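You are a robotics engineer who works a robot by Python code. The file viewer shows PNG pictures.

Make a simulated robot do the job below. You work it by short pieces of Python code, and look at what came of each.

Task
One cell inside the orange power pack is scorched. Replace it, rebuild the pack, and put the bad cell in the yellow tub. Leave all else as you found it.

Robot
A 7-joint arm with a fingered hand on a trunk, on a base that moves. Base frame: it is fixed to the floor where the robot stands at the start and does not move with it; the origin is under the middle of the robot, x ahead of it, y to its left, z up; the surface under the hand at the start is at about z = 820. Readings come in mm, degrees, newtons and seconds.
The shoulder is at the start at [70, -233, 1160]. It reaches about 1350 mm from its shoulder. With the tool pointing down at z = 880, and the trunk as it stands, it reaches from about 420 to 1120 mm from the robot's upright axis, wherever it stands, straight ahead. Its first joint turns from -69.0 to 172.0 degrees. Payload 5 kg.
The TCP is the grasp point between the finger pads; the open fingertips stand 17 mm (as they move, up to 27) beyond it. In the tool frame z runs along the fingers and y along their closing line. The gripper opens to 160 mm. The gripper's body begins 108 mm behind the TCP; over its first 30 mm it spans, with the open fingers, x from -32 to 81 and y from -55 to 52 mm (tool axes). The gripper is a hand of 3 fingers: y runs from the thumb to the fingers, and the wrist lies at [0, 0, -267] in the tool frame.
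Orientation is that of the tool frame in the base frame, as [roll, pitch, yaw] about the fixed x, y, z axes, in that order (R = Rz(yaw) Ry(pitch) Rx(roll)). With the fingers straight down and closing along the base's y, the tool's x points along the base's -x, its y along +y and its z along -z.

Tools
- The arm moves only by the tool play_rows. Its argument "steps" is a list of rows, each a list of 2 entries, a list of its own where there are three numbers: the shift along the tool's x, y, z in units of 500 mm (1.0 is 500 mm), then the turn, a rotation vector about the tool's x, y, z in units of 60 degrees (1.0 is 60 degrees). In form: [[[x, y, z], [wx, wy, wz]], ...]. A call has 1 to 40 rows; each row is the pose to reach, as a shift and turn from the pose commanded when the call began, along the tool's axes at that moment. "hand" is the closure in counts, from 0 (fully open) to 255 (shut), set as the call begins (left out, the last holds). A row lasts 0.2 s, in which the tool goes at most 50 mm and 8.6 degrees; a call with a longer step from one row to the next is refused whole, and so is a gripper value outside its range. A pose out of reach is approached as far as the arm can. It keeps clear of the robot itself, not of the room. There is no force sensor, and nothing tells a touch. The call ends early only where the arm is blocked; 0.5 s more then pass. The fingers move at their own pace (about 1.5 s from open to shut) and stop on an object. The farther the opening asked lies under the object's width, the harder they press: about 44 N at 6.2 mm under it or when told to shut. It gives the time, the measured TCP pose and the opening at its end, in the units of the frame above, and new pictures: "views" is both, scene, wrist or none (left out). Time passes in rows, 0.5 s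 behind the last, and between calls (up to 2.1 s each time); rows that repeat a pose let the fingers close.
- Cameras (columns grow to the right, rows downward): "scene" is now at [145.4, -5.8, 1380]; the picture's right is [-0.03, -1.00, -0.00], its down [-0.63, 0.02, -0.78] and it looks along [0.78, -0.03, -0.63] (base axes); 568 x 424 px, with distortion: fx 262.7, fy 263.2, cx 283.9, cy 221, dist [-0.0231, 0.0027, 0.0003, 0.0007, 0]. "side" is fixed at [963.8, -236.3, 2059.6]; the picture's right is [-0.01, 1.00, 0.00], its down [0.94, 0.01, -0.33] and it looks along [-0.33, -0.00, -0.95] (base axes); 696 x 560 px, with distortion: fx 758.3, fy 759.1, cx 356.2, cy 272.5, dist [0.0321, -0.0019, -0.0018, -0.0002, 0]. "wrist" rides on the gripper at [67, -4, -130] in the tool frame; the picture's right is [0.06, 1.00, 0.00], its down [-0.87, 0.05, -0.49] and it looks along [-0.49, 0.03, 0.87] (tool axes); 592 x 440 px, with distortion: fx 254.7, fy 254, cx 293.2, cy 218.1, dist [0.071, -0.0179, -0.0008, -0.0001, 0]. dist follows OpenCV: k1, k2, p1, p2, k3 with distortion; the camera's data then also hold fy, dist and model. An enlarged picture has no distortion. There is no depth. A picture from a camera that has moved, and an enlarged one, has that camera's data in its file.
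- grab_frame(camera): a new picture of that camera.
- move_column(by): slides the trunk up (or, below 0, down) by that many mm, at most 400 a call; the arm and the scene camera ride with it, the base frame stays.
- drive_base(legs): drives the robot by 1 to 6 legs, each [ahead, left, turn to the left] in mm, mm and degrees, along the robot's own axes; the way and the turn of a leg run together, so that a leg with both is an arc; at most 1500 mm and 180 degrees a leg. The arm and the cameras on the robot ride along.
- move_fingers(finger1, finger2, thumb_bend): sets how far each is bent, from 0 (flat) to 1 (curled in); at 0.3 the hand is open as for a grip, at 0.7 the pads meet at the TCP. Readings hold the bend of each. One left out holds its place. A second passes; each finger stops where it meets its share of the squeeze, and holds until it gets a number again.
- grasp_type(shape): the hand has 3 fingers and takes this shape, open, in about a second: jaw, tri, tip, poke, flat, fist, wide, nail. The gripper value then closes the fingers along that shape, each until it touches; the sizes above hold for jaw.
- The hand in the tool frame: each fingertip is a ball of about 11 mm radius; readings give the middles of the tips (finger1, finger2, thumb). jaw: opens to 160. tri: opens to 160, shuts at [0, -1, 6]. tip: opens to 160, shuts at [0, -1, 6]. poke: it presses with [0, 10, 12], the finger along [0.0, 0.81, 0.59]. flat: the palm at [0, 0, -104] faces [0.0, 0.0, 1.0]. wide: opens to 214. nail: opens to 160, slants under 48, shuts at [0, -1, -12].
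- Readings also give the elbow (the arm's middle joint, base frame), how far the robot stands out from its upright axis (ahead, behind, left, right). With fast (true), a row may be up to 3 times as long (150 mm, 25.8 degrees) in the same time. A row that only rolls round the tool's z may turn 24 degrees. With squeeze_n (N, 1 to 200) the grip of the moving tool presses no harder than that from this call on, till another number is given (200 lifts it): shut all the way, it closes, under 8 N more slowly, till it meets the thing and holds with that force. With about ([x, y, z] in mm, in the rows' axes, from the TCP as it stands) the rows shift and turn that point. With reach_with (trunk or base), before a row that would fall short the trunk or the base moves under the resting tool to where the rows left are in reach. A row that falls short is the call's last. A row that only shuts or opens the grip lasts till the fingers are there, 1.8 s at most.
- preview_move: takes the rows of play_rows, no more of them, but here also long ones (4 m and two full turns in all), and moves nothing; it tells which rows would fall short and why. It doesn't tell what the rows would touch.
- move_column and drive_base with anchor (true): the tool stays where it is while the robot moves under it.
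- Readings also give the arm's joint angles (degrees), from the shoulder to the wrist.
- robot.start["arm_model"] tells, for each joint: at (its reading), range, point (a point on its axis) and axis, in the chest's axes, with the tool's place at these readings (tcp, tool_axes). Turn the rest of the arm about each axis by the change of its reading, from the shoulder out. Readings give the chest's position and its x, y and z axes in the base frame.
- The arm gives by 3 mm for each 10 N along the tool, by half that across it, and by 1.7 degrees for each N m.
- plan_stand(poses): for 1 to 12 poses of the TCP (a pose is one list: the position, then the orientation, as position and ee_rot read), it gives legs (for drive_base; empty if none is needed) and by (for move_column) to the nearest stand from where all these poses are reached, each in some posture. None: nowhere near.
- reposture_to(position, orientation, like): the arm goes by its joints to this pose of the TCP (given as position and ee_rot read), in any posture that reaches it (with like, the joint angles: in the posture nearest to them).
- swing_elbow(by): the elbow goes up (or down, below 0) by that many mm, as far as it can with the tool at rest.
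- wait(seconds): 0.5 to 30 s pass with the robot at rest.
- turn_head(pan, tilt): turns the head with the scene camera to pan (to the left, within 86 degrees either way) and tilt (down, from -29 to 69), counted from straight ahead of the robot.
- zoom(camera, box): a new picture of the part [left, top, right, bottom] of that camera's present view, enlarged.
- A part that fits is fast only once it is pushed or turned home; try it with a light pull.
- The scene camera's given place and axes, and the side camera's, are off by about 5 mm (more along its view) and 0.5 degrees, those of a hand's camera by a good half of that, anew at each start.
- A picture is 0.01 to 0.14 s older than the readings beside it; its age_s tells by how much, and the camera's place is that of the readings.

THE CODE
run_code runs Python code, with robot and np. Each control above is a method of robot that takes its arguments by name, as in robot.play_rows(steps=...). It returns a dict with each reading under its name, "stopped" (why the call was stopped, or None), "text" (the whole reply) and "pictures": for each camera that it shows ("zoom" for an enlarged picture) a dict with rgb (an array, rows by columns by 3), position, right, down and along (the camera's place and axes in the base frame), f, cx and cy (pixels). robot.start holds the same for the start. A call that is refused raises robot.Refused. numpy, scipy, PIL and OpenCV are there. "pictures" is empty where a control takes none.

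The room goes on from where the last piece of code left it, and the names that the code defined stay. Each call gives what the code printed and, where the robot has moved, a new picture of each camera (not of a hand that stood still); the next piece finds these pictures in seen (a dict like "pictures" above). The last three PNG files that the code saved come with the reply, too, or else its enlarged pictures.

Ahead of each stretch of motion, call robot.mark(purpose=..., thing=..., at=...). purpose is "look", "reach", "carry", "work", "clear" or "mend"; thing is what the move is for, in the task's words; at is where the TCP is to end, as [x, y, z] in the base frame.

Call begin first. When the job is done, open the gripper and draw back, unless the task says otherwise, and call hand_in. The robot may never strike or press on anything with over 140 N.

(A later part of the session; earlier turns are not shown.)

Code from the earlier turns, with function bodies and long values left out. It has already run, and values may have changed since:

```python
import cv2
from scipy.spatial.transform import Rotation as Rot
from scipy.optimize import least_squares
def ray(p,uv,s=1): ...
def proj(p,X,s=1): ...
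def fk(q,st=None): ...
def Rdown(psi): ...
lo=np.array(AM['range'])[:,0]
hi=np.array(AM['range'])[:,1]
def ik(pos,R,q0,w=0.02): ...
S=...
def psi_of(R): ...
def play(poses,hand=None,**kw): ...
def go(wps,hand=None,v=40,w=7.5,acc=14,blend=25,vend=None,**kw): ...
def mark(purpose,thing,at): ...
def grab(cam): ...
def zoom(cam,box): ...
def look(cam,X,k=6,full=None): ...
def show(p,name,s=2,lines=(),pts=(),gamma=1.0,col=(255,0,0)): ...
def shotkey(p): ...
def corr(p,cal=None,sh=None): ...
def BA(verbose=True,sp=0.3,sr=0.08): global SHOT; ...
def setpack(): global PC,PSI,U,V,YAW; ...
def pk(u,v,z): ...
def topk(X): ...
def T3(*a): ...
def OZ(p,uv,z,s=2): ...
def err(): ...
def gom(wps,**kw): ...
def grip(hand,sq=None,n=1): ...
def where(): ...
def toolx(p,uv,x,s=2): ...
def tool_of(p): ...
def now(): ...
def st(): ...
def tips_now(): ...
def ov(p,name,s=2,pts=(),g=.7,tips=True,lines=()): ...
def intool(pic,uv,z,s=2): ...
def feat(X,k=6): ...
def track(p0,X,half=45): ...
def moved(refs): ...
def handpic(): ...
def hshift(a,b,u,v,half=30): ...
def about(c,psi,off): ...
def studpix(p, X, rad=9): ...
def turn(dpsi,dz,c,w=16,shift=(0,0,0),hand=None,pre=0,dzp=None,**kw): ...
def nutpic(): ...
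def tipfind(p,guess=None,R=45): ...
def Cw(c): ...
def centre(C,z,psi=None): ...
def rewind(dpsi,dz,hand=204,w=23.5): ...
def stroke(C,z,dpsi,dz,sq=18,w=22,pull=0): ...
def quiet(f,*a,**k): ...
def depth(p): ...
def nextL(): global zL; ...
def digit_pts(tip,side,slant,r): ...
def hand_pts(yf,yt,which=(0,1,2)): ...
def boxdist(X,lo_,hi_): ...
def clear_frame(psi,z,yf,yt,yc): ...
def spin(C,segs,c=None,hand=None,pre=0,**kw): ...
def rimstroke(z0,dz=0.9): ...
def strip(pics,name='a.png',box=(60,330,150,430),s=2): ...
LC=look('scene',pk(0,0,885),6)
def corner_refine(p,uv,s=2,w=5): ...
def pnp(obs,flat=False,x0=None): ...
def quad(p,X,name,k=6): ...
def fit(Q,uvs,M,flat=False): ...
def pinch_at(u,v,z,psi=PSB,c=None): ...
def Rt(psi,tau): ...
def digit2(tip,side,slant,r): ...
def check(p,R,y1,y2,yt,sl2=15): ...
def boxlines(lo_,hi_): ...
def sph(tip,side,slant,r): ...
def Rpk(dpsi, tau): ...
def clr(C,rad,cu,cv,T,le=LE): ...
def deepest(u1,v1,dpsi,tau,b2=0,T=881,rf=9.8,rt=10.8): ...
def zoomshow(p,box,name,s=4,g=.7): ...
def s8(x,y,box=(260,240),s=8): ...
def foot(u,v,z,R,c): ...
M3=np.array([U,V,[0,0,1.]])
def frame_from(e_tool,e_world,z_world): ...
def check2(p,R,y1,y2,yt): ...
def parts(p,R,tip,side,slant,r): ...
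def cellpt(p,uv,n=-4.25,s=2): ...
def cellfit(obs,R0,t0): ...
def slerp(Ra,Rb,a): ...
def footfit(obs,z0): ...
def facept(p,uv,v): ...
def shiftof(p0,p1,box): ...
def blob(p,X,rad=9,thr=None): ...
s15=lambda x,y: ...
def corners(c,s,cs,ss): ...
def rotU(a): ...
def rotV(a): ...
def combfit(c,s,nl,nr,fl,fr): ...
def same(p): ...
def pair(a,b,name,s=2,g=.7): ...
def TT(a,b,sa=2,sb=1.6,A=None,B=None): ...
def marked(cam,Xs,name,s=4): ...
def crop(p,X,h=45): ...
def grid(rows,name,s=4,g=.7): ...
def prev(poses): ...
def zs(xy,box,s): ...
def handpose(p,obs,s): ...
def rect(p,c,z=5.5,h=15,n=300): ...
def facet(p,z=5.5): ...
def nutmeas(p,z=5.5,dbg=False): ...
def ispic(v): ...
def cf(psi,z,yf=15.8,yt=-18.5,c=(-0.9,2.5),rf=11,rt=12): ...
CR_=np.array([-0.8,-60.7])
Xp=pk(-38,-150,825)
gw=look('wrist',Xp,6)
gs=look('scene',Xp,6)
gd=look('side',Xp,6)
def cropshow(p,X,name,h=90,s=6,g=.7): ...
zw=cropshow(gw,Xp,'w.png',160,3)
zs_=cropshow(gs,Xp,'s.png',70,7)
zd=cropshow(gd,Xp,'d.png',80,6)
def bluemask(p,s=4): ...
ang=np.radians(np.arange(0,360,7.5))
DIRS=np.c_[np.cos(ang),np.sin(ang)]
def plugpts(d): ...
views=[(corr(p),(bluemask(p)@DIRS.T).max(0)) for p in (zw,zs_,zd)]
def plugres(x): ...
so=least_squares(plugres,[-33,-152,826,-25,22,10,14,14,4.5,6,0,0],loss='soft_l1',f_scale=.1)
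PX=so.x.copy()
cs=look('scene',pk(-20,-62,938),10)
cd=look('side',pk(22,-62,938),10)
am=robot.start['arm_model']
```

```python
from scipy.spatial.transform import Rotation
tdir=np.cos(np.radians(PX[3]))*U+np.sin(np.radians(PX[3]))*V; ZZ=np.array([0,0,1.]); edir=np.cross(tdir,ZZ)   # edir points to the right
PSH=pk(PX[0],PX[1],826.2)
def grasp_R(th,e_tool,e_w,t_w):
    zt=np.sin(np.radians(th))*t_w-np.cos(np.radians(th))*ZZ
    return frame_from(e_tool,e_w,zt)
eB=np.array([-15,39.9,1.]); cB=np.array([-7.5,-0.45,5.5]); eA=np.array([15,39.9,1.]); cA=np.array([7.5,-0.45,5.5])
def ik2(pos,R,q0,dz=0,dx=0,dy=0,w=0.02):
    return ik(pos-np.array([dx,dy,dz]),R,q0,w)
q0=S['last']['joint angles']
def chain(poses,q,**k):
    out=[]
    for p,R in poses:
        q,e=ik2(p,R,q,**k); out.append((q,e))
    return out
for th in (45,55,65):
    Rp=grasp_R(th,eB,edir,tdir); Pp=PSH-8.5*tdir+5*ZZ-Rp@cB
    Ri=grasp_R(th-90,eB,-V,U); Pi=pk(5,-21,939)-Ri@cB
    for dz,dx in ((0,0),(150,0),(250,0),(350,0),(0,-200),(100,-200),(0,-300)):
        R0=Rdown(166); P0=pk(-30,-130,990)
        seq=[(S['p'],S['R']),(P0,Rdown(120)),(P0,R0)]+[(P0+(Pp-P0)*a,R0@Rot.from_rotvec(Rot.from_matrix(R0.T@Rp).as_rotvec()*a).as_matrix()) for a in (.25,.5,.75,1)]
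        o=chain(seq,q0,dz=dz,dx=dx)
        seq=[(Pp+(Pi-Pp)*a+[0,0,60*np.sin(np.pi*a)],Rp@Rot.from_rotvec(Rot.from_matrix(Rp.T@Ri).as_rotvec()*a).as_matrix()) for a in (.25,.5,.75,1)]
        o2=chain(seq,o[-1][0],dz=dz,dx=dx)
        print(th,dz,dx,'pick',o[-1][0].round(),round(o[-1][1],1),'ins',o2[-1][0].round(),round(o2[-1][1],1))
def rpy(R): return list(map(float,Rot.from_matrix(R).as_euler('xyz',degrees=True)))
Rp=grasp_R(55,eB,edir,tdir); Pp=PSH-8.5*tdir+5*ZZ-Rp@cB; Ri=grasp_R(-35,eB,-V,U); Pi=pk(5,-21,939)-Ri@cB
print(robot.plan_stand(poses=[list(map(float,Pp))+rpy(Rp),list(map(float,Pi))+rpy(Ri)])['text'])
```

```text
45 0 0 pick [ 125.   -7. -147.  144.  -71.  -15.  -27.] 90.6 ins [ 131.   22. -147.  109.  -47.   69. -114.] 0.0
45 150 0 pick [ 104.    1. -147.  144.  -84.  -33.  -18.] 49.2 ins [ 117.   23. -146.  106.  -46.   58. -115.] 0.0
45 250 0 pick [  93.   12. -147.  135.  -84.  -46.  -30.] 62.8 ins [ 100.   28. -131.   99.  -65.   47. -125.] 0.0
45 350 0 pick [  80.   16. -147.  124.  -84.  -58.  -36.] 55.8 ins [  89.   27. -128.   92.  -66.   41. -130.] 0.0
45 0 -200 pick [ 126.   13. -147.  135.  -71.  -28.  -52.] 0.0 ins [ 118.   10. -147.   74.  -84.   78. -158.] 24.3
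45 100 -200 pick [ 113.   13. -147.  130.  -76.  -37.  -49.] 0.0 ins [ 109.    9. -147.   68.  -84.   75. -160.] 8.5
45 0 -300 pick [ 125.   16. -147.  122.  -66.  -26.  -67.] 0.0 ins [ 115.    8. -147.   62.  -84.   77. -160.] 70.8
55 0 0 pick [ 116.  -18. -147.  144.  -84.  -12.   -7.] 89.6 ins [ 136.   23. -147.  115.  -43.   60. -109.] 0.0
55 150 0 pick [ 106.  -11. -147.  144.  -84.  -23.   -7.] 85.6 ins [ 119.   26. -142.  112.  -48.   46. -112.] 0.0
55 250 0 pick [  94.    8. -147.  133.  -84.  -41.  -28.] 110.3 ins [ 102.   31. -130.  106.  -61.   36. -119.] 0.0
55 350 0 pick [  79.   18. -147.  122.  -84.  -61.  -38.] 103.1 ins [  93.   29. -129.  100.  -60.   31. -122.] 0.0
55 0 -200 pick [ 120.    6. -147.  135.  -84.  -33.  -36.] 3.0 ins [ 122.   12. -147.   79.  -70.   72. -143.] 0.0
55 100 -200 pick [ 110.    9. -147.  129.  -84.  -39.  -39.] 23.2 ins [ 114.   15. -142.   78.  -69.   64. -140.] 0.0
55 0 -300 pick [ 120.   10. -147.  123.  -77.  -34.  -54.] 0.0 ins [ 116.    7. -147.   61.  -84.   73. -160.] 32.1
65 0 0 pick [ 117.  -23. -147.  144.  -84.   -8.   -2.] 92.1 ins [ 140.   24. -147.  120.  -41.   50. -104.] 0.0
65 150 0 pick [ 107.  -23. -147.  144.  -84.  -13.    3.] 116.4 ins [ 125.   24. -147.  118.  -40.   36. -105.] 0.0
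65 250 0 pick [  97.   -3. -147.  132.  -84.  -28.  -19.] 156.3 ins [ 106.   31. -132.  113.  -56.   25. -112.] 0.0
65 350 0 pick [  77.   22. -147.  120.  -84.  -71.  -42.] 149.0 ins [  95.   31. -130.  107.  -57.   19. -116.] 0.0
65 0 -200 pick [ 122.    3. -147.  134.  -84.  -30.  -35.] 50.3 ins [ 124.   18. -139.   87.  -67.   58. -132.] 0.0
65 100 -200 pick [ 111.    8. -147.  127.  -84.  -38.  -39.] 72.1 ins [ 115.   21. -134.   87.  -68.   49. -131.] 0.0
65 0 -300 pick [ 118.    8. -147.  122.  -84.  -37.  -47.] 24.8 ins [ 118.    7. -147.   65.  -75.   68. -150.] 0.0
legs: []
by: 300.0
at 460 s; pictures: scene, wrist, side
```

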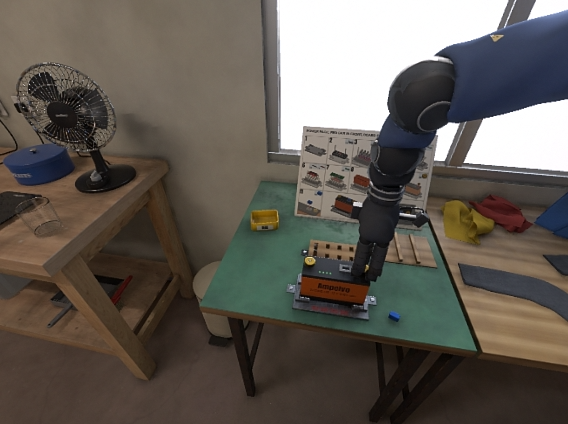

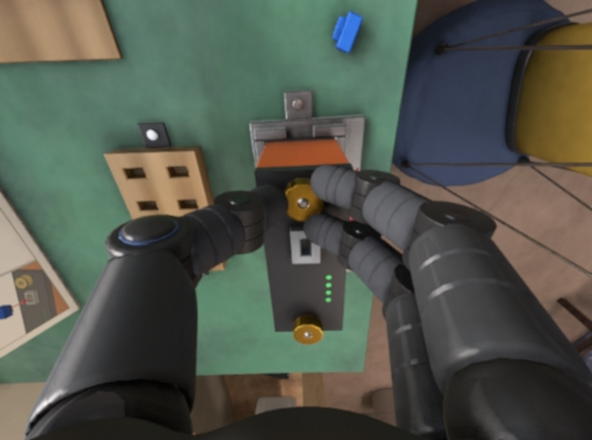

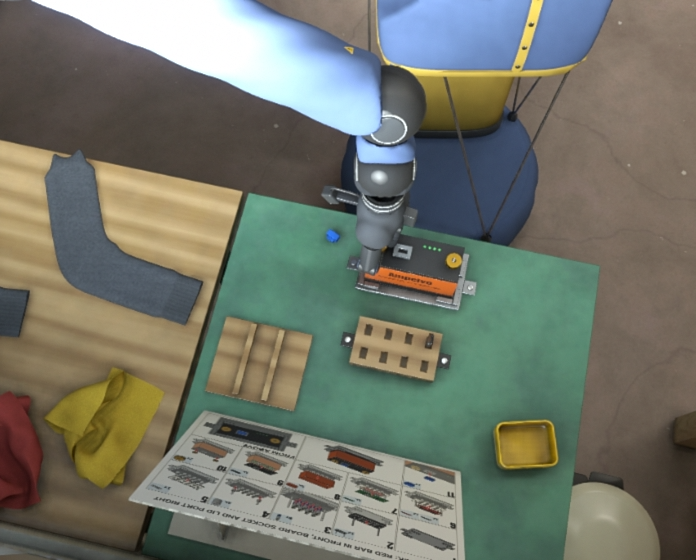

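```python
def ikm(pos,R,q0,dz=0,dx=0,dy=0,hd=0,marg=6):
    Rb=Rot.from_euler('z',hd,degrees=True).as_matrix(); p=Rb.T@(pos-np.array([dx,dy,dz])); Rr=Rb.T@R; q0=np.array(q0,float)
    def f(q):
        a,b_,_=fk(q); pen=np.maximum(0,25-np.minimum(q-lo,hi-q))
        return np.r_[a-p,Rot.from_matrix(b_.T@Rr).as_rotvec()*300,(q-q0)*0.003,pen*0.03]
    s=least_squares(f,np.clip(q0,lo+.01,hi-.01),bounds=(lo,hi),max_nfev=60); return s.x,np.linalg.norm(s.fun[:6])
def marg(q): return np.minimum(q-lo,hi-q).min()
import time; t0=time.time()
for th in (50,60):
    Rp=grasp_R(th,eB,edir,tdir); Pp=PSH-8.5*tdir+5*ZZ-Rp@cB
    Ri=grasp_R(th-90,eB,-V,U); Pi=pk(5,-21,939)-Ri@cB
    for dz,dx,dy,hd in ((300,0,0,0),(0,0,0,-45),(0,0,0,-60),(150,0,0,-45),(150,0,0,-60),(0,-150,150,0),(0,-100,250,0),(0,0,300,0),(0,-200,200,0),(0,-100,100,-30),(100,-100,100,-30),(-100,-200,100,0),(0,-100,0,-45),(0,0,150,-30)):
        k=dict(dz=dz,dx=dx,dy=dy,hd=hd)
        qp,e=ikm(Pp,Rp,[110,15,-135,120,-60,-30,-50],**k); qi,e2=ikm(Pi,Ri,[120,20,-135,90,-55,60,-125],**k)
        print(th,(dz,dx,dy,hd),'pick',qp.round().astype(int),round(e,1),round(marg(qp)),'ins',qi.round().astype(int),round(e2,1),round(marg(qi)))
print(time.time()-t0)
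```

```text
50 (300, 0, 0, 0) pick [  86   15 -147  129  -84  -53  -35] 85.4 0 ins [  95   30 -128  100  -64   38 -124] 0.0 19
50 (0, 0, 0, -45) pick [ 122  -23 -120  137  -84  -34  -45] 3.6 0 ins [ 120  -23 -118   79  -84   69 -152] 13.9 0
50 (0, 0, 0, -60) pick [ 116  -23 -111  131  -84  -39  -64] 16.1 0 ins [ 114  -23 -100   84  -84   54 -145] 87.2 0
50 (150, 0, 0, -45) pick [ 104  -23 -133  128  -84  -47  -49] 25.4 0 ins [ 104  -23 -119   75  -84   55 -149] 12.0 0
50 (150, 0, 0, -60) pick [  96  -23 -124  123  -84  -55  -70] 28.3 0 ins [  98  -23 -104   82  -84   40 -144] 92.7 0
50 (0, -150, 150, 0) pick [ 123   39 -147  141  -84  -46  -61] 9.2 0 ins [ 123   24 -147   84  -84   65 -159] 14.8 0
50 (0, -100, 250, 0) pick [ 127   66 -147  144  -84  -56  -86] 6.9 0 ins [ 127   36 -147   92  -84   57 -158] 33.6 0
50 (0, 0, 300, 0) pick [ -30  140  -31  144    0  -57 -128] 48.0 0 ins [ 133   48 -147  106  -84   49 -153] 45.2 0
50 (0, -200, 200, 0) pick [ 120   51 -140  134  -83  -49  -79] 0.0 1 ins [ 122   27 -147   79  -84   62 -162] 45.6 0
50 (0, -100, 100, -30) pick [ 122   -3 -136  133  -71  -39  -60] 0.0 11 ins [ 121  -19 -147   69  -84   83 -171] 11.1 0
50 (100, -100, 100, -30) pick [ 110   -5 -140  128  -76  -47  -56] 0.0 7 ins [ 112  -19 -147   66  -78   78 -164] 0.1 0
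50 (-100, -200, 100, 0) pick [ 134   30 -145  139  -80  -31  -64] 0.0 2 ins [ 129   19 -147   81  -84   72 -158] 47.5 0
50 (0, -100, 0, -45) pick [ 125  -23 -123  125  -72  -32  -61] 0.0 0 ins [ 117  -23 -117   70  -84   65 -153] 65.9 0
50 (0, 0, 150, -30) pick [ 126   -6 -147  144  -67  -47  -50] 5.9 0 ins [ 126   -6 -142   90  -66   73 -150] 0.0 5
60 (300, 0, 0, 0) pick [  86   16 -147  127  -84  -55  -36] 133.4 0 ins [  97   32 -126  107  -63   26 -118] 0.0 21
60 (0, 0, 0, -45) pick [ 123  -23 -123  138  -84  -39  -43] 46.6 0 ins [ 128  -21 -120   88  -61   65 -133] 0.0 2
60 (0, 0, 0, -60) pick [ 116  -23 -114  133  -84  -47  -62] 51.7 0 ins [ 114  -23  -97   85  -84   47 -143] 58.0 0
60 (150, 0, 0, -45) pick [ 104  -23 -136  128  -84  -53  -47] 67.8 0 ins [ 113  -22 -122   85  -63   53 -132] 0.0 1
60 (150, 0, 0, -60) pick [  45    5  -92  123  -60 -106 -157] 0.0 9 ins [  98  -23 -101   84  -84   32 -142] 64.5 0
60 (0, -150, 150, 0) pick [ 122   43 -147  141  -84  -55  -65] 52.4 0 ins [ 126   28 -144   90  -77   57 -148] 0.0 3
60 (0, -100, 250, 0) pick [ 122   70 -147  144  -84  -71  -87] 29.7 0 ins [ 130   37 -147   94  -82   52 -156] 0.0 0
60 (0, 0, 300, 0) pick [ 103  105 -128  144  -24  -73 -172] 57.8 0 ins [ 137   50 -147  108  -84   44 -151] 13.9 0
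60 (0, -200, 200, 0) pick [ 120   47 -147  135  -84  -59  -71] 21.7 0 ins [ 123   26 -147   79  -84   59 -162] 4.2 0
60 (0, -100, 100, -30) pick [ 121  -15 -143  134  -82  -44  -38] 0.0 2 ins [ 124  -10 -137   79  -66   69 -147] 0.0 10
60 (100, -100, 100, -30) pick [ 110  -16 -147  127  -84  -49  -37] 11.9 0 ins [ 115   -9 -134   78  -67   60 -145] 0.0 13
60 (-100, -200, 100, 0) pick [ 132   25 -147  140  -84  -37  -54] 21.3 0 ins [ 130   18 -147   80  -84   68 -157] 8.8 0
60 (0, -100, 0, -45) pick [ 119  -23 -123  126  -84  -40  -53] 21.6 0 ins [ 117  -23 -113   70  -84   58 -151] 32.8 0
60 (0, 0, 150, -30) pick [ 121  -13 -147  144  -84  -48  -31] 24.7 0 ins [ 126    3 -132   96  -65   60 -140] 0.0 15
5.9578001499176025
at 460 s; pictures: none, as the robot has not moved
```

```python
def prep(yaw,th,uv=(-30,-160),case='A'):
    t=np.cos(np.radians(yaw))*U+np.sin(np.radians(yaw))*V; e=np.cross(t,ZZ)
    R=grasp_R(th,eA,-e,t) if case=='A' else grasp_R(th,eB,e,t)
    return pk(uv[0],uv[1],831.5)-R@(cA if case=='A' else cB),R
def wrapq(q): q=q.copy(); q[6]=0; return q
def ikfree7(P,R,seed,**k):
    best=None
    for q7 in (-120,0,120):
        s=np.array(seed,float); s[6]=q7; q,e=ikm(P,R,s,**k)
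        sc=marg(q)-e*5
        if best is None or sc>best[0]: best=(sc,q,e)
    return best[1],best[2]
for dz in (0,150):
  for yaw in (30,60,90,120,150,180,-150):
    out=[]
    for case in 'AB':
        P,R=prep(yaw,55,case=case); q,e=ikfree7(P,R,[125,30,-125,125,-50,10,0],dz=dz); out.append('%s %s e%.0f m%.0f'%(case,q.round().astype(int),e,marg(q)))
    print(dz,yaw,' | '.join(out))
  for th1 in (30,35,45):
    Ri=grasp_R(-th1,eB,-V,U); Pi=pk(5,-21,939)-Ri@cB; q,e=ikm(Pi,Ri,[120,20,-135,90,-55,60,-125],dz=dz); print(' ins B',th1,q.round().astype(int),round(e,1),round(marg(q)))
    Ri=grasp_R(th1,eA,-V,U); Pi=pk(-5,-21,939)-Ri@cA; q,e=ikm(Pi,Ri,[120,20,-135,120,-55,0,-60],dz=dz); print(' ins A',th1,q.round().astype(int),round(e,1),round(marg(q)))
```

```text
0 30 A [  99  102 -131  144   -7  -19    8] e91 m0 | B [ 106  101 -140  144   -6  -22  144] e102 m0
0 60 A [ 35 102 -67 144  -9  -1   1] e12 m0 | B [ 27 103 -62 144  -4  -2 139] e24 m0
0 90 A [ 108   95 -122  134  -38   25  -14] e0 m10 | B [ 108   97 -122  135  -37   22  125] e0 m9
0 120 A [ 108   79 -122  122  -50   45  -37] e0 m22 | B [ 108   82 -122  124  -49   43  103] e0 m20
0 150 A [ 111   60 -128  113  -67   57  -67] e0 m17 | B [ 110   63 -127  114  -66   56   73] e0 m18
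0 180 A [ 116   38 -141  109  -76   61  -98] e0 m6 | B [ 115   40 -140  109  -76   60   41] e0 m7
0 -150 A [ 118   20 -147  112  -79   55 -119] e0 m0 | B [ 118   21 -147  111  -79   56   19] e0 m0
 ins B 30 [ 127   33 -128  116  -65   50 -113] 0.0 19
 ins A 30 [ 154    5 -147  144  -37   -3  -34] 45.2 0
 ins B 35 [ 126   32 -130  113  -66   55 -116] 0.0 17
 ins A 35 [ 154    0 -147  144  -37   -6  -30] 58.9 0
 ins B 45 [ 123   29 -133  108  -67   65 -123] 0.0 14
 ins A 45 [ 154  -13 -147  144  -39  -12  -18] 82.7 0
150 30 A [-28  79 -31 144  23 -37 -21] e6 m0 | B [-33  71 -23 144  20 -39 113] e13 m0
150 60 A [  74   92 -123  136    1   -6  -14] e0 m8 | B [  72   92 -123  138    4  -10  123] e0 m6
150 90 A [  85   87 -122  125  -22   21  -25] e0 m19 | B [  84   88 -122  127  -19   18  113] e0 m17
150 120 A [  91   74 -122  115  -41   39  -45] e0 m25 | B [  90   76 -122  116  -39   38   94] e0 m25
150 150 A [  94   57 -125  106  -62   49  -73] e0 m22 | B [  93   59 -124  107  -61   48   67] e0 m23
150 180 A [ 100   37 -137  101  -73   51  -99] e0 m10 | B [  99   40 -136  102  -73   51   40] e0 m11
150 -150 A [ 102   21 -144  103  -77   45 -117] e0 m3 | B [ 102   23 -143  103  -78   46   21] e0 m4
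 ins B 30 [ 111   34 -127  114  -64   37 -114] 0.0 20
 ins A 30 [ 128    2 -147  144  -49  -28  -24] 27.6 0
 ins B 35 [ 110   33 -128  111  -64   42 -117] 0.0 19
 ins A 35 [ 126   -3 -147  144  -54  -32  -16] 37.1 0
 ins B 45 [ 109   30 -131  104  -66   53 -123] 0.0 16
 ins A 45 [ 119  -15 -147  144  -72  -37    9] 48.8 0
at 460 s; pictures: none, as the robot has not moved
```

```python
Xb=pk(150,-175,828)
bs=look('scene',Xb,6); bd=look('side',Xb,5); show(bs,'s.png',2,gamma=.8); show(bd,'d.png',1.6,gamma=.8)
bw=zoom('wrist',[0,0,148,110]); show(bw,'w.png',1.5,gamma=.7)
```

```text
at 460 s; pictures: s.png, d.png, w.png
```

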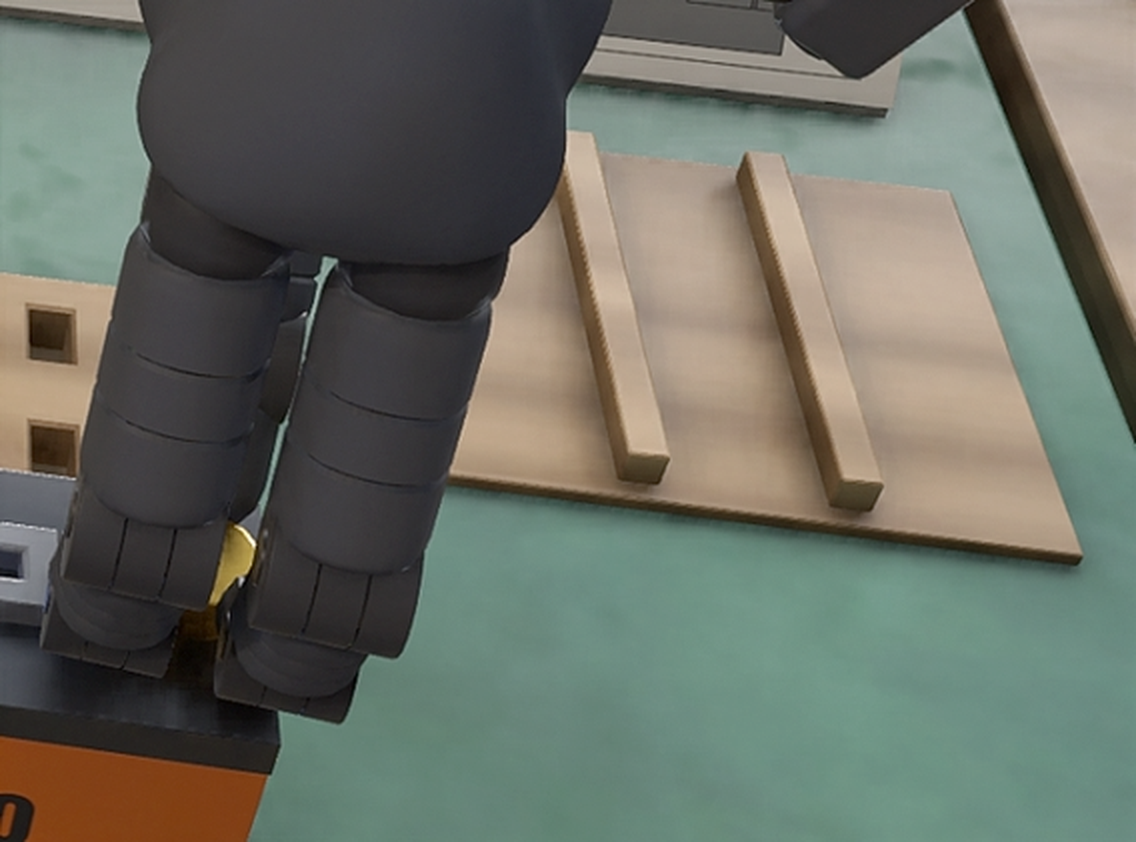

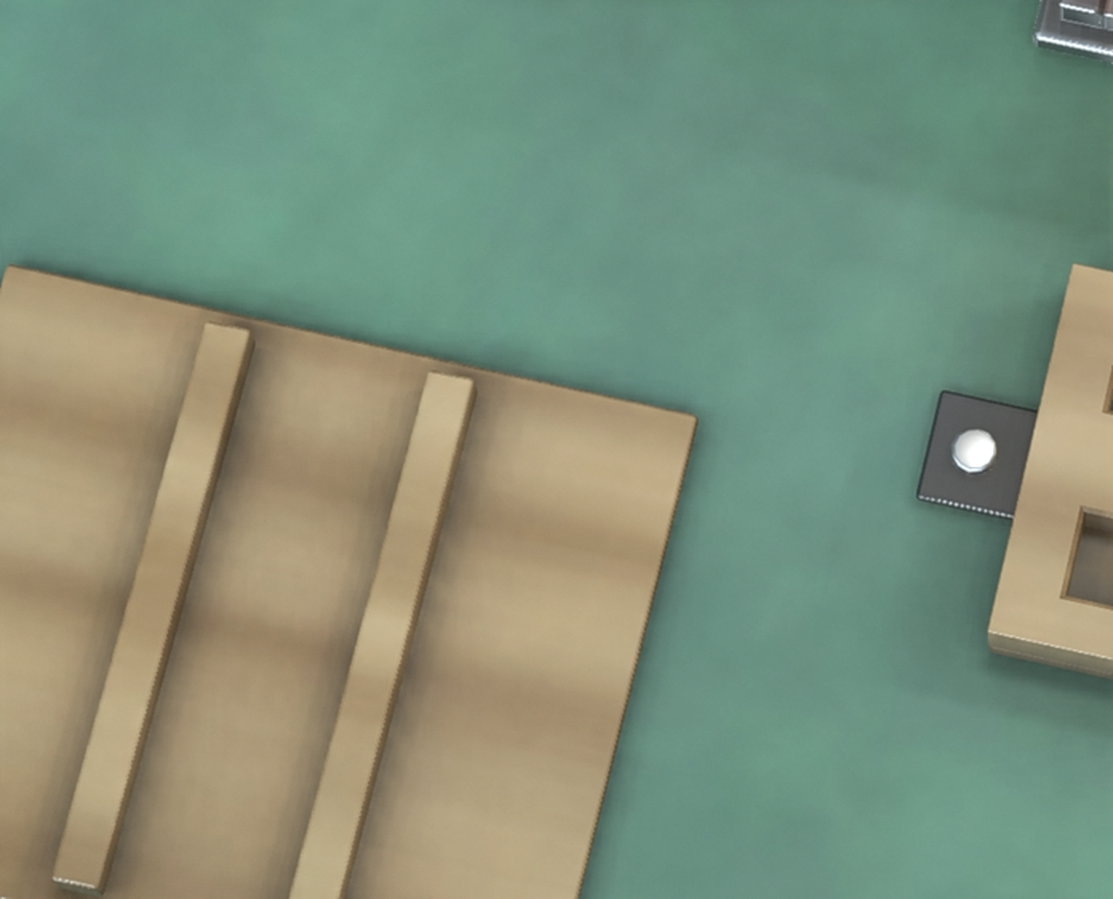

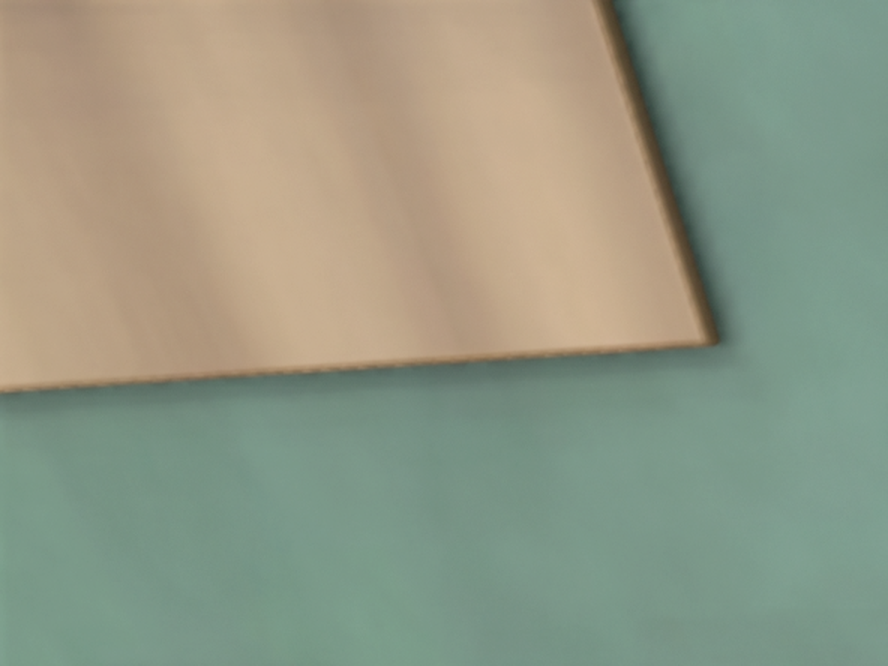

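```python
for n,pa,pb in [('r1 nL',(628,454),(473,379)),('r1 nR',(670,457),(428,373)),('r2 nL',(840,480),(250,330)),('r2 nR',(883,483),(205,324)),('r2 fL',(746,152),(99,887)),('r2 fR',(784,155),(53,878)),('board nR',(1083,556),(7,266))]:
    print(n,TT(pa,pb,2,1.6,bs,bd))
print(OZ(bd,(696,418),822.5,1.6), OZ(bs,(622,480),822.5),OZ(bs,(1079,564),819.5))
for dz in (0,100,150):
  for th in (30,35,45,55):
    for case in 'A':
        P,R=prep(180,th,uv=(135,-168),case=case); P=P+[0,0,7]; q,e=ikfree7(P,R,[120,30,-130,100,-65,60,0],dz=dz); print(dz,th,case,q.round().astype(int),round(e,1),round(marg(q)))
  R=grasp_R(0,eB,edir,tdir); P=PSH-5*tdir+7*ZZ-R@cB; q,e=ikfree7(P,R,[130,40,-130,140,-60,10,0],dz=dz); print(dz,'vertical pick',q.round().astype(int),round(e,1),round(marg(q)))
```

```text
r1 nL (array([ 144.81, -186.08,  832.61]), [0.11, 0.11])
r1 nR (array([ 145.59, -195.61,  832.59]), [0.02, 0.02])
r2 nL (array([ 144.87, -233.79,  832.73]), [0.23, 0.23])
r2 nR (array([ 145.65, -243.37,  832.74]), [0.11, 0.11])
r2 fL (array([ 263.65, -233.82,  832.41]), [0.06, 0.06])
r2 fR (array([ 263.95, -243.35,  832.59]), [0.07, 0.07])
board nR (array([ 140.24, -289.33,  822.56]), [0.01, 0.01])
[ 140.37 -140.15  822.5 ] [ 146.12 -187.42  822.5 ] [ 140.53 -289.56  819.5 ]
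0 30 A [ 120   38 -138  100  -75   45  -99] 0.0 9
0 35 A [ 119   35 -140   96  -77   50 -104] 0.0 7
0 45 A [ 116   28 -147   88  -82   63 -116] 0.0 0
0 55 A [ 114   28 -147   87  -84   67 -119] 36.2 0
0 vertical pick [ 126   51 -129  142  -69    6  -81] 0.0 2
100 30 A [ 110   39 -134   98  -72   38  -99] 0.0 12
100 35 A [ 109   36 -137   94  -74   44 -103] 0.0 10
100 45 A [ 107   29 -144   85  -78   57 -113] 0.0 3
100 55 A [ 104   25 -147   79  -84   65 -123] 19.2 0
100 vertical pick [ 111   51 -128  139  -67   -6  -84] 0.0 5
150 30 A [ 105   39 -133   95  -71   35  -99] 0.0 13
150 35 A [ 104   36 -135   91  -73   41 -103] 0.0 11
150 45 A [ 102   29 -142   82  -77   54 -113] 0.0 5
150 55 A [  99   24 -147   75  -84   65 -125] 13.4 0
150 vertical pick [ 104   51 -127  136  -66  -11  -86] 0.0 8
at 460 s; pictures: none, as the robot has not moved
```

```python
fw=grab('wrist'); wl=zoom('wrist',[90,130,330,308]); wr=zoom('wrist',[280,130,520,308])
show(wl,'a.png',2,gamma=.45); show(wr,'b.png',2,gamma=.45)
print(S['last']['fingertips'],S['last']['bend'])
```

```text
[[14.7, 16.0, 6.4], [-14.8, 15.7, 5.6], [-0.3, -18.4, 4.1]] [0.67, 0.68, 0.67]
at 460 s; pictures: a.png, b.png
```

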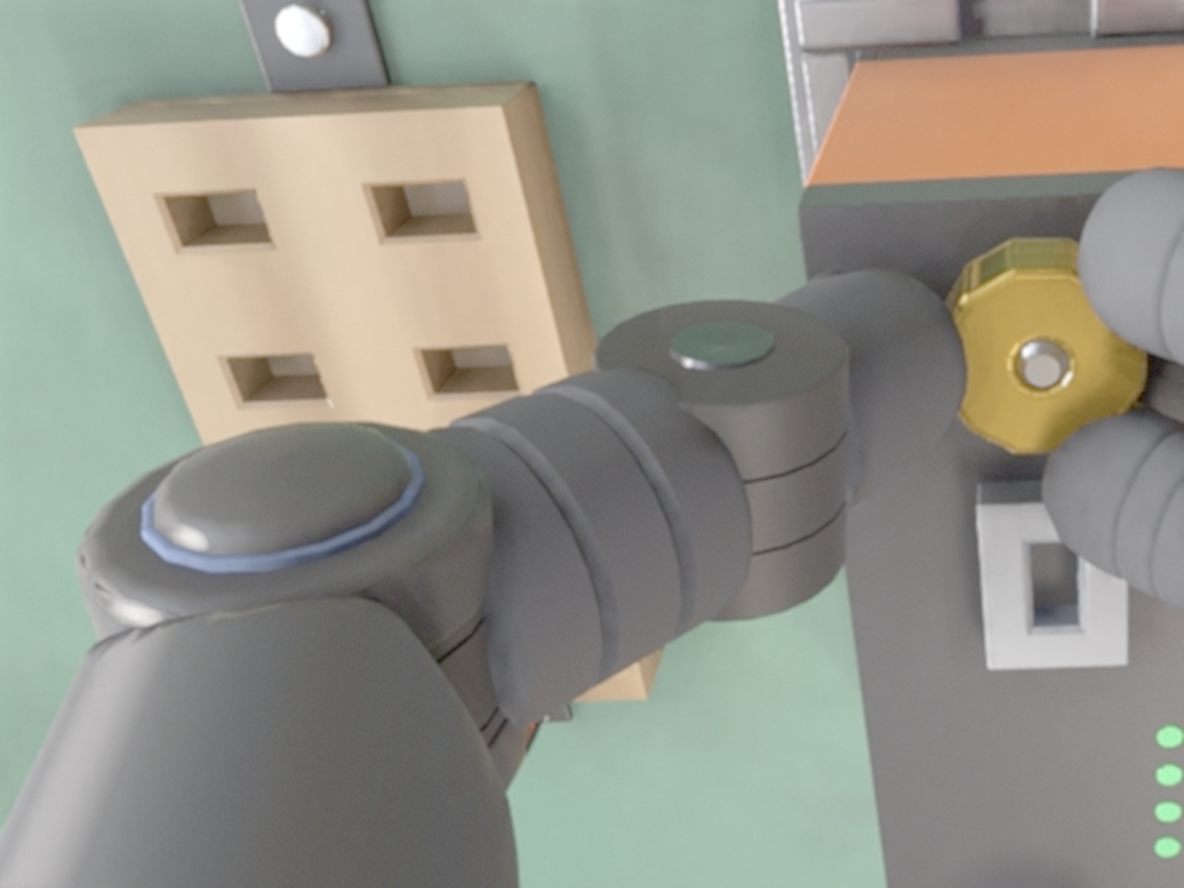

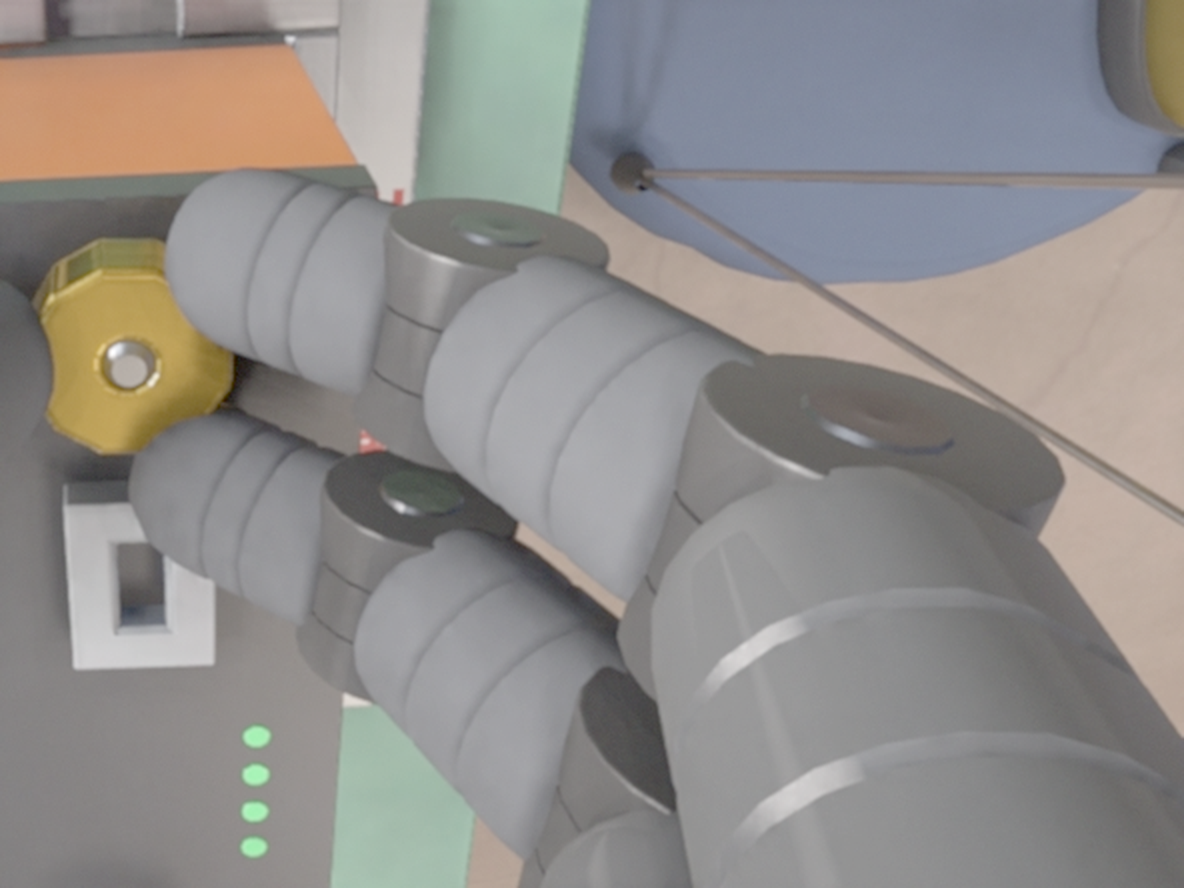

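```python
def onx(p,uv,x,s=2):
    o,d=ray(corr(p),uv,s); tp,tR=tool_of(p); o=tR.T@(o-tp);d=tR.T@d; return o+d*(x-o[0])/d[0]
for x in (11,12,13):
    print('thumb DIP',x,onx(wl,(722,348),x),onx(wl,(596,358),x),onx(wl,(849,352),x))
for x in (13,14,15,16):
    print('thumb IP',x,onx(wl,(283,503),x+1.5),onx(wl,(80,560),x),onx(wl,(492,495),x))
for h in (10,11,12):
    print('f1 DIP',h,onx(wr,(495,232),15+h),onx(wr,(388,222),15+h),onx(wr,(608,255),15+h),'f2',onx(wr,(421,495),-15+h),onx(wr,(325,482),-15+h))
for h in (11,12,13):
    print('f1 PIP',h,onx(wr,(878,420),15+h),onx(wr,(703,385),15+h),onx(wr,(1063,478),15+h))
def edgepts(p,pts,c,s=2):
    tp,tR=tool_of(p); out=[]
    for uv in pts:
        o,d=ray(corr(p),uv,s); o=tR.T@(o-tp);d=tR.T@d; out.append(round(float(np.linalg.norm(np.cross(np.array(c)-o,d))),1))
    return out
print('ball r',edgepts(wr,[(167,255),(250,168),(200,330)],(15,16,6)),edgepts(wr,[(130,490),(215,410),(165,560)],(-15,15.7,6)),edgepts(wl,[(967,380),(875,268),(930,455)],(0,-18.4,4.6)))
```

```text
thumb DIP 11 [ 11.   -29.81 -16.01] [ 11.   -41.05 -19.79] [ 11.   -17.45 -15.22]
thumb DIP 12 [ 12.   -29.38 -18.06] [ 12.   -40.43 -21.77] [ 12.   -17.25 -17.27]
thumb DIP 13 [ 13.   -28.96 -20.1 ] [ 13.   -39.8  -23.74] [ 13.   -17.05 -19.33]
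thumb IP 13 [ 14.5  -54.04 -52.47] [ 13.   -65.02 -58.47] [ 13.   -41.11 -47.62]
thumb IP 14 [ 15.5  -53.13 -53.95] [ 14.   -63.92 -59.79] [ 14.   -40.46 -49.15]
thumb IP 15 [ 16.5  -52.21 -55.44] [ 15.   -62.83 -61.12] [ 15.   -39.81 -50.68]
thumb IP 16 [ 17.5  -51.29 -56.92] [ 16.   -61.73 -62.45] [ 16.   -39.16 -52.21]
f1 DIP 10 [25.   36.99 -9.39] [25.   26.53 -8.42] [ 25.    46.65 -13.96] f2 [ -5.    35.24 -10.62] [-5.   24.92 -9.01]
f1 DIP 11 [ 26.    35.95 -12.28] [ 26.    25.74 -11.33] [ 26.    45.38 -16.74] f2 [ -4.    34.66 -12.28] [ -4.    24.48 -10.7 ]
f1 DIP 12 [ 27.    34.91 -15.17] [ 27.    24.95 -14.25] [ 27.    44.11 -19.52] f2 [ -3.    34.08 -13.94] [ -3.    24.05 -12.38]
f1 PIP 11 [ 26.    53.96 -47.95] [ 26.    42.84 -43.81] [ 26.    62.83 -55.08]
f1 PIP 12 [ 27.    52.48 -49.96] [ 27.    41.63 -45.92] [ 27.    61.12 -56.92]
f1 PIP 13 [ 28.    50.99 -51.97] [ 28.    40.42 -48.04] [ 28.    59.42 -58.76]
ball r [9.6, 9.8, 10.1] [11.1, 9.1, 11.6] [12.9, 11.2, 13.7]
at 460 s; pictures: none, as the robot has not moved
```

```python
R1=grasp_R(0,eB,edir,tdir); print(psi_of(R1))
PS1=psi_of(R1)%360; R1=Rdown(PS1)
cB=np.array([-7.5,-0.45,5.5])
PIN=PSH-5.0*tdir; PIN[2]=819.6+13.3
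P1=PIN-R1@cB+M3.T@np.array([-0.3,-1.0,0]); print(topk(P1))
mark('clear','right nut',centre(CR_,958,71))
quiet(play,[(S['p'],S['R'])],210,squeeze_n=12)
mark('reach','blue plug',P1)
r=go([(centre(CR_,962,71),71),(pk(-15,-105,958),115),(P1+[0,0,85],150),(P1+[0,0,45],PS1)],v=30,w=8.3,acc=12,blend=10,vend=6); S['psi']=PS1
st()
fs=look('scene',S['p']+[0,0,-5],9); show(fs,'s.png',2,gamma=.6)
a=same(LC); pair(LC,a,'a.png',1.3)
w0=zoom('wrist',[220,120,380,240]); show(w0,'w.png',1.6,gamma=.7)
```

```text
165.56473971480716
[ -31.73 -149.54  838.4 ]
t 464.6 pos [ 485.3 -275.3  882.7] err [ 0.89  3.34 -0.7 ] psi 165.40 roterr [ 0.12  0.07 -0.16] gap 28.7 stopped None
   tips [[15.5, 25.6, 5.9], [-14.9, 24.7, 6.0], [0.0, -26.3, 4.6]] q [131.0, 52.3, -126.9, 143.3, -69.6, 12.0, -80.1]
settled TCP in pack [ -31.62 -146.43  881.96] cmd [ -31.73 -149.54  883.4 ] psi-PSI 87.46 tilt [ 0.04 -0.04]
at 465 s; pictures: scene, wrist, side, s.png, a.png, w.png
```

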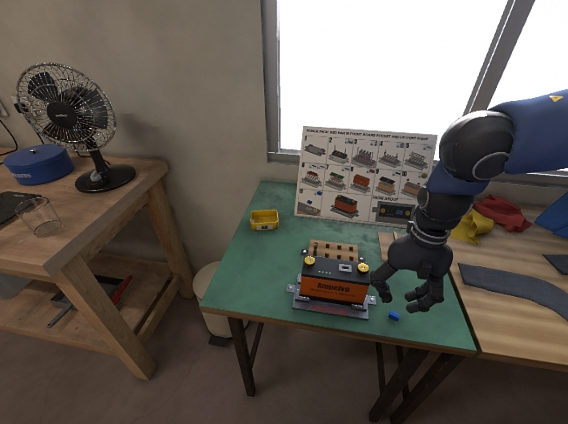

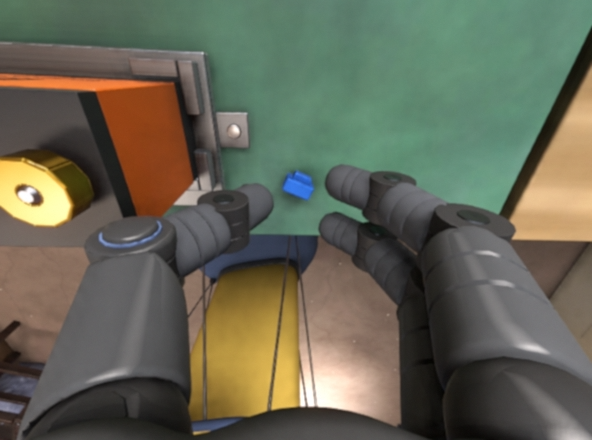

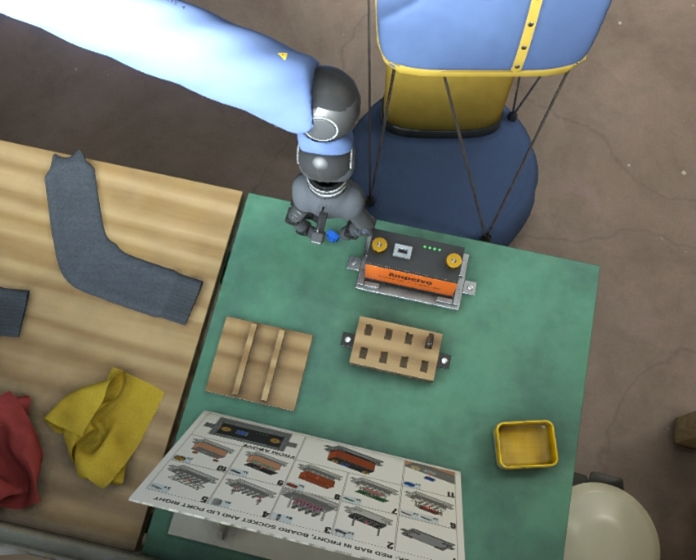

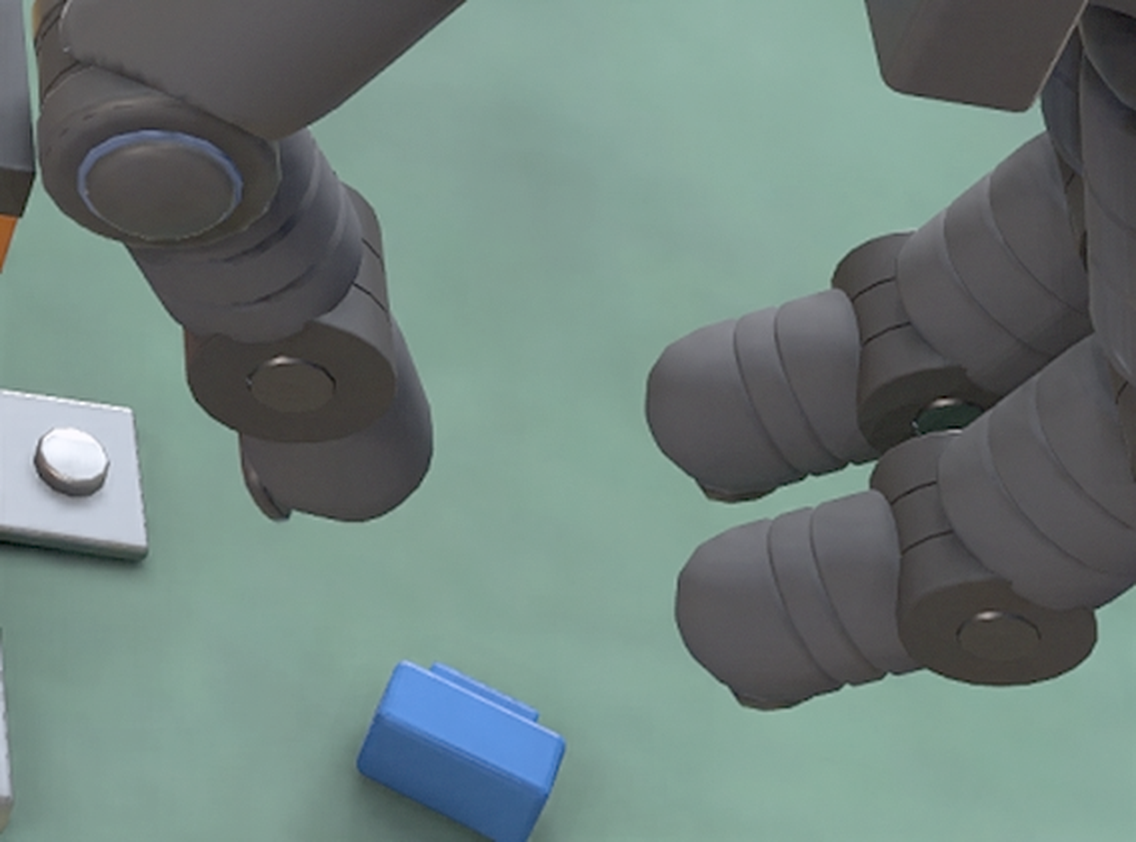

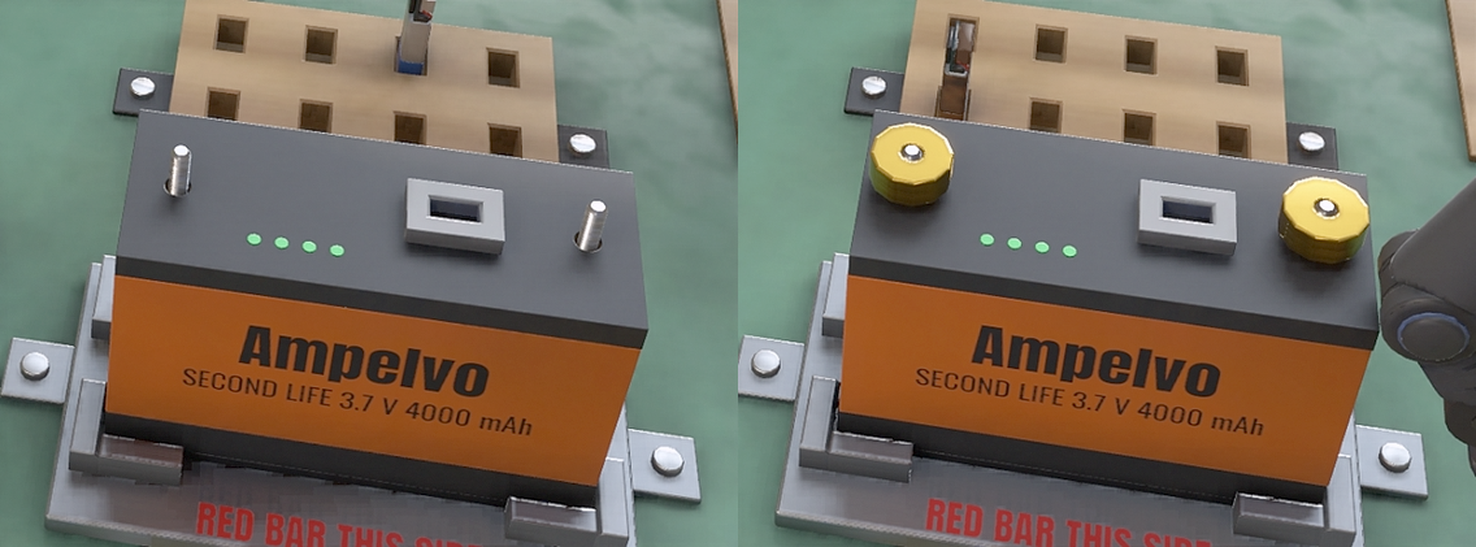

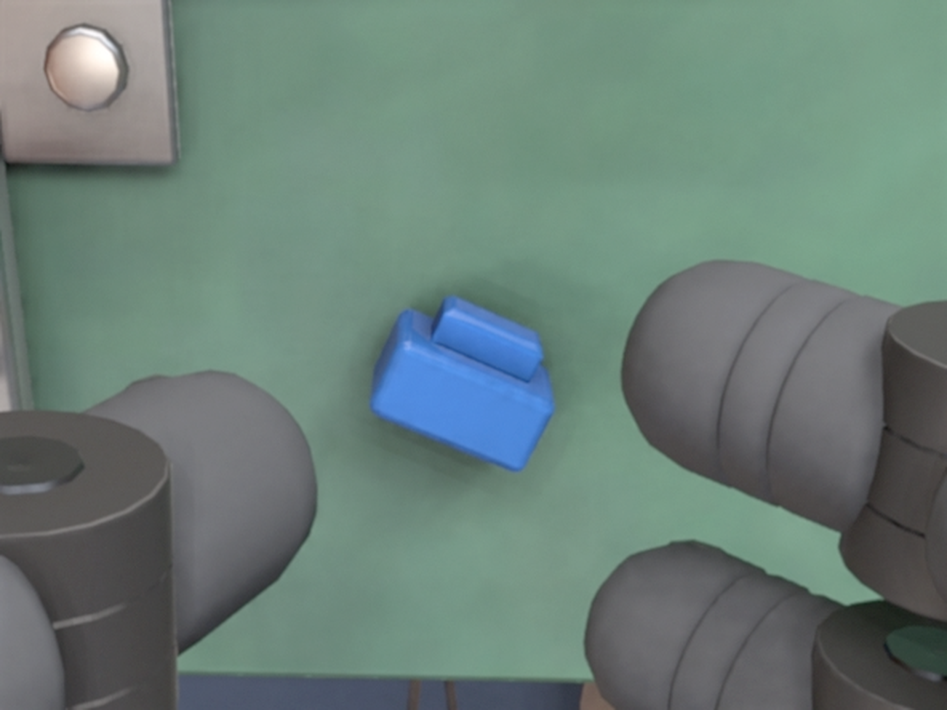

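```python
def supp(p): return (bluemask(p)@DIRS.T).max(0)
DIM=np.array([22.1,11.0,13.0,13.45,5.05,6.2])
def plugfit(pics,X0,R0,prior=(3,3,3,.2,.2,.2),sel=None,tool=False,ret=False):
    """pose of the plug (shoulder centre; columns e,t,w) from silhouettes; tool=True gives it in the tool frame of the first picture"""
    pts,rr=plugpts(DIM); vs=[(corr(p,sh=np.zeros(6)) if (tool and p['cam']=='wrist') else corr(p),supp(p)) for p in pics]
    def f(x):
        R=Rot.from_rotvec(np.radians(x[3:])).as_matrix()@R0; X=X0+x[:3]+pts@R.T; res=[]
        for i,(p,sup) in enumerate(vs):
            uv=proj(p,X,4); k=4*p['f']/((X-np.array(p['position']))@np.array(p['along'])); r=((uv@DIRS.T+(rr*k)[:,None]).max(0)-sup)/k.mean()
            res.append(r if sel is None or sel[i] is None else r[sel[i]])
        return np.r_[np.concatenate(res),x*0.1/np.array(prior)]
    s=least_squares(f,np.zeros(6),loss='soft_l1',f_scale=.1); X=X0+s.x[:3]; R=Rot.from_rotvec(np.radians(s.x[3:])).as_matrix()@R0
    print('fit',s.x.round(2),'res',np.abs(s.fun).mean().round(3),np.abs(s.fun).max().round(2))
    if tool: tp,tR=tool_of(pics[0]); return tR.T@(X-tp),tR.T@R
    return X,R
RP0=np.array([edir,tdir,ZZ]).T
Xt,Rt_=plugfit([w0],PSH,RP0,prior=(30,30,30,.02,.02,30),tool=True); print(Xt,'\n',Rt_)
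# fingertip balls as seen by the scene camera
def raydist(p,uv,X,s=2):
    o,d=ray(corr(p),uv,s); v=X-o; return v-d*(v@d)
Pt=PSH-Rdown(165.4)@Xt; print('TCP from plug',topk(Pt)); Rn=Rdown(165.4)
for nm,c,pts in (('f2',(-15,25,6),[(676,600),(700,548),(695,660),(742,702),(775,709),(810,695)]),('f1',(15,25,6),[(646,402),(675,342),(708,493),(740,501)]),('th',(0,-26,4.7),[(433,440),(405,500),(355,521),(283,519),(250,490),(240,445)])):
    print(nm,[ (-(Rn.T@raydist(fs,uv,Pt+Rn@np.array(c)))).round(1).tolist() for uv in pts])
print(Rn.T@ray(corr(fs),(770,608),2)[1])
```

```text
fit [-1.45  0.54 -0.07 -0.    0.   -0.07] res 0.055 0.4
[-4.1   3.31 55.83] 
 [[-0.35  0.94  0.  ]
 [ 0.94  0.35 -0.  ]
 [-0.    0.   -1.  ]]
TCP from plug [ -30.06 -146.61  882.03]
f2 [[1.0, -10.0, 3.0], [5.9, -7.8, -1.6], [-4.8, -7.6, 6.3], [-8.9, -2.4, 7.4], [-9.6, 1.0, 6.6], [-8.3, 4.6, 4.3]]
f1 [[0.7, -9.9, 3.1], [6.4, -7.2, -2.6], [-8.4, -2.4, 7.5], [-9.3, 1.2, 6.8]]
th [[-1.7, 11.8, -2.4], [-7.5, 9.2, 3.0], [-9.6, 3.8, 6.2], [-9.6, -4.4, 8.5], [-6.8, -8.5, 7.5], [-2.4, -10.1, 4.6]]
[0.58 0.3  0.76]
at 465 s; pictures: none, as the robot has not moved
```

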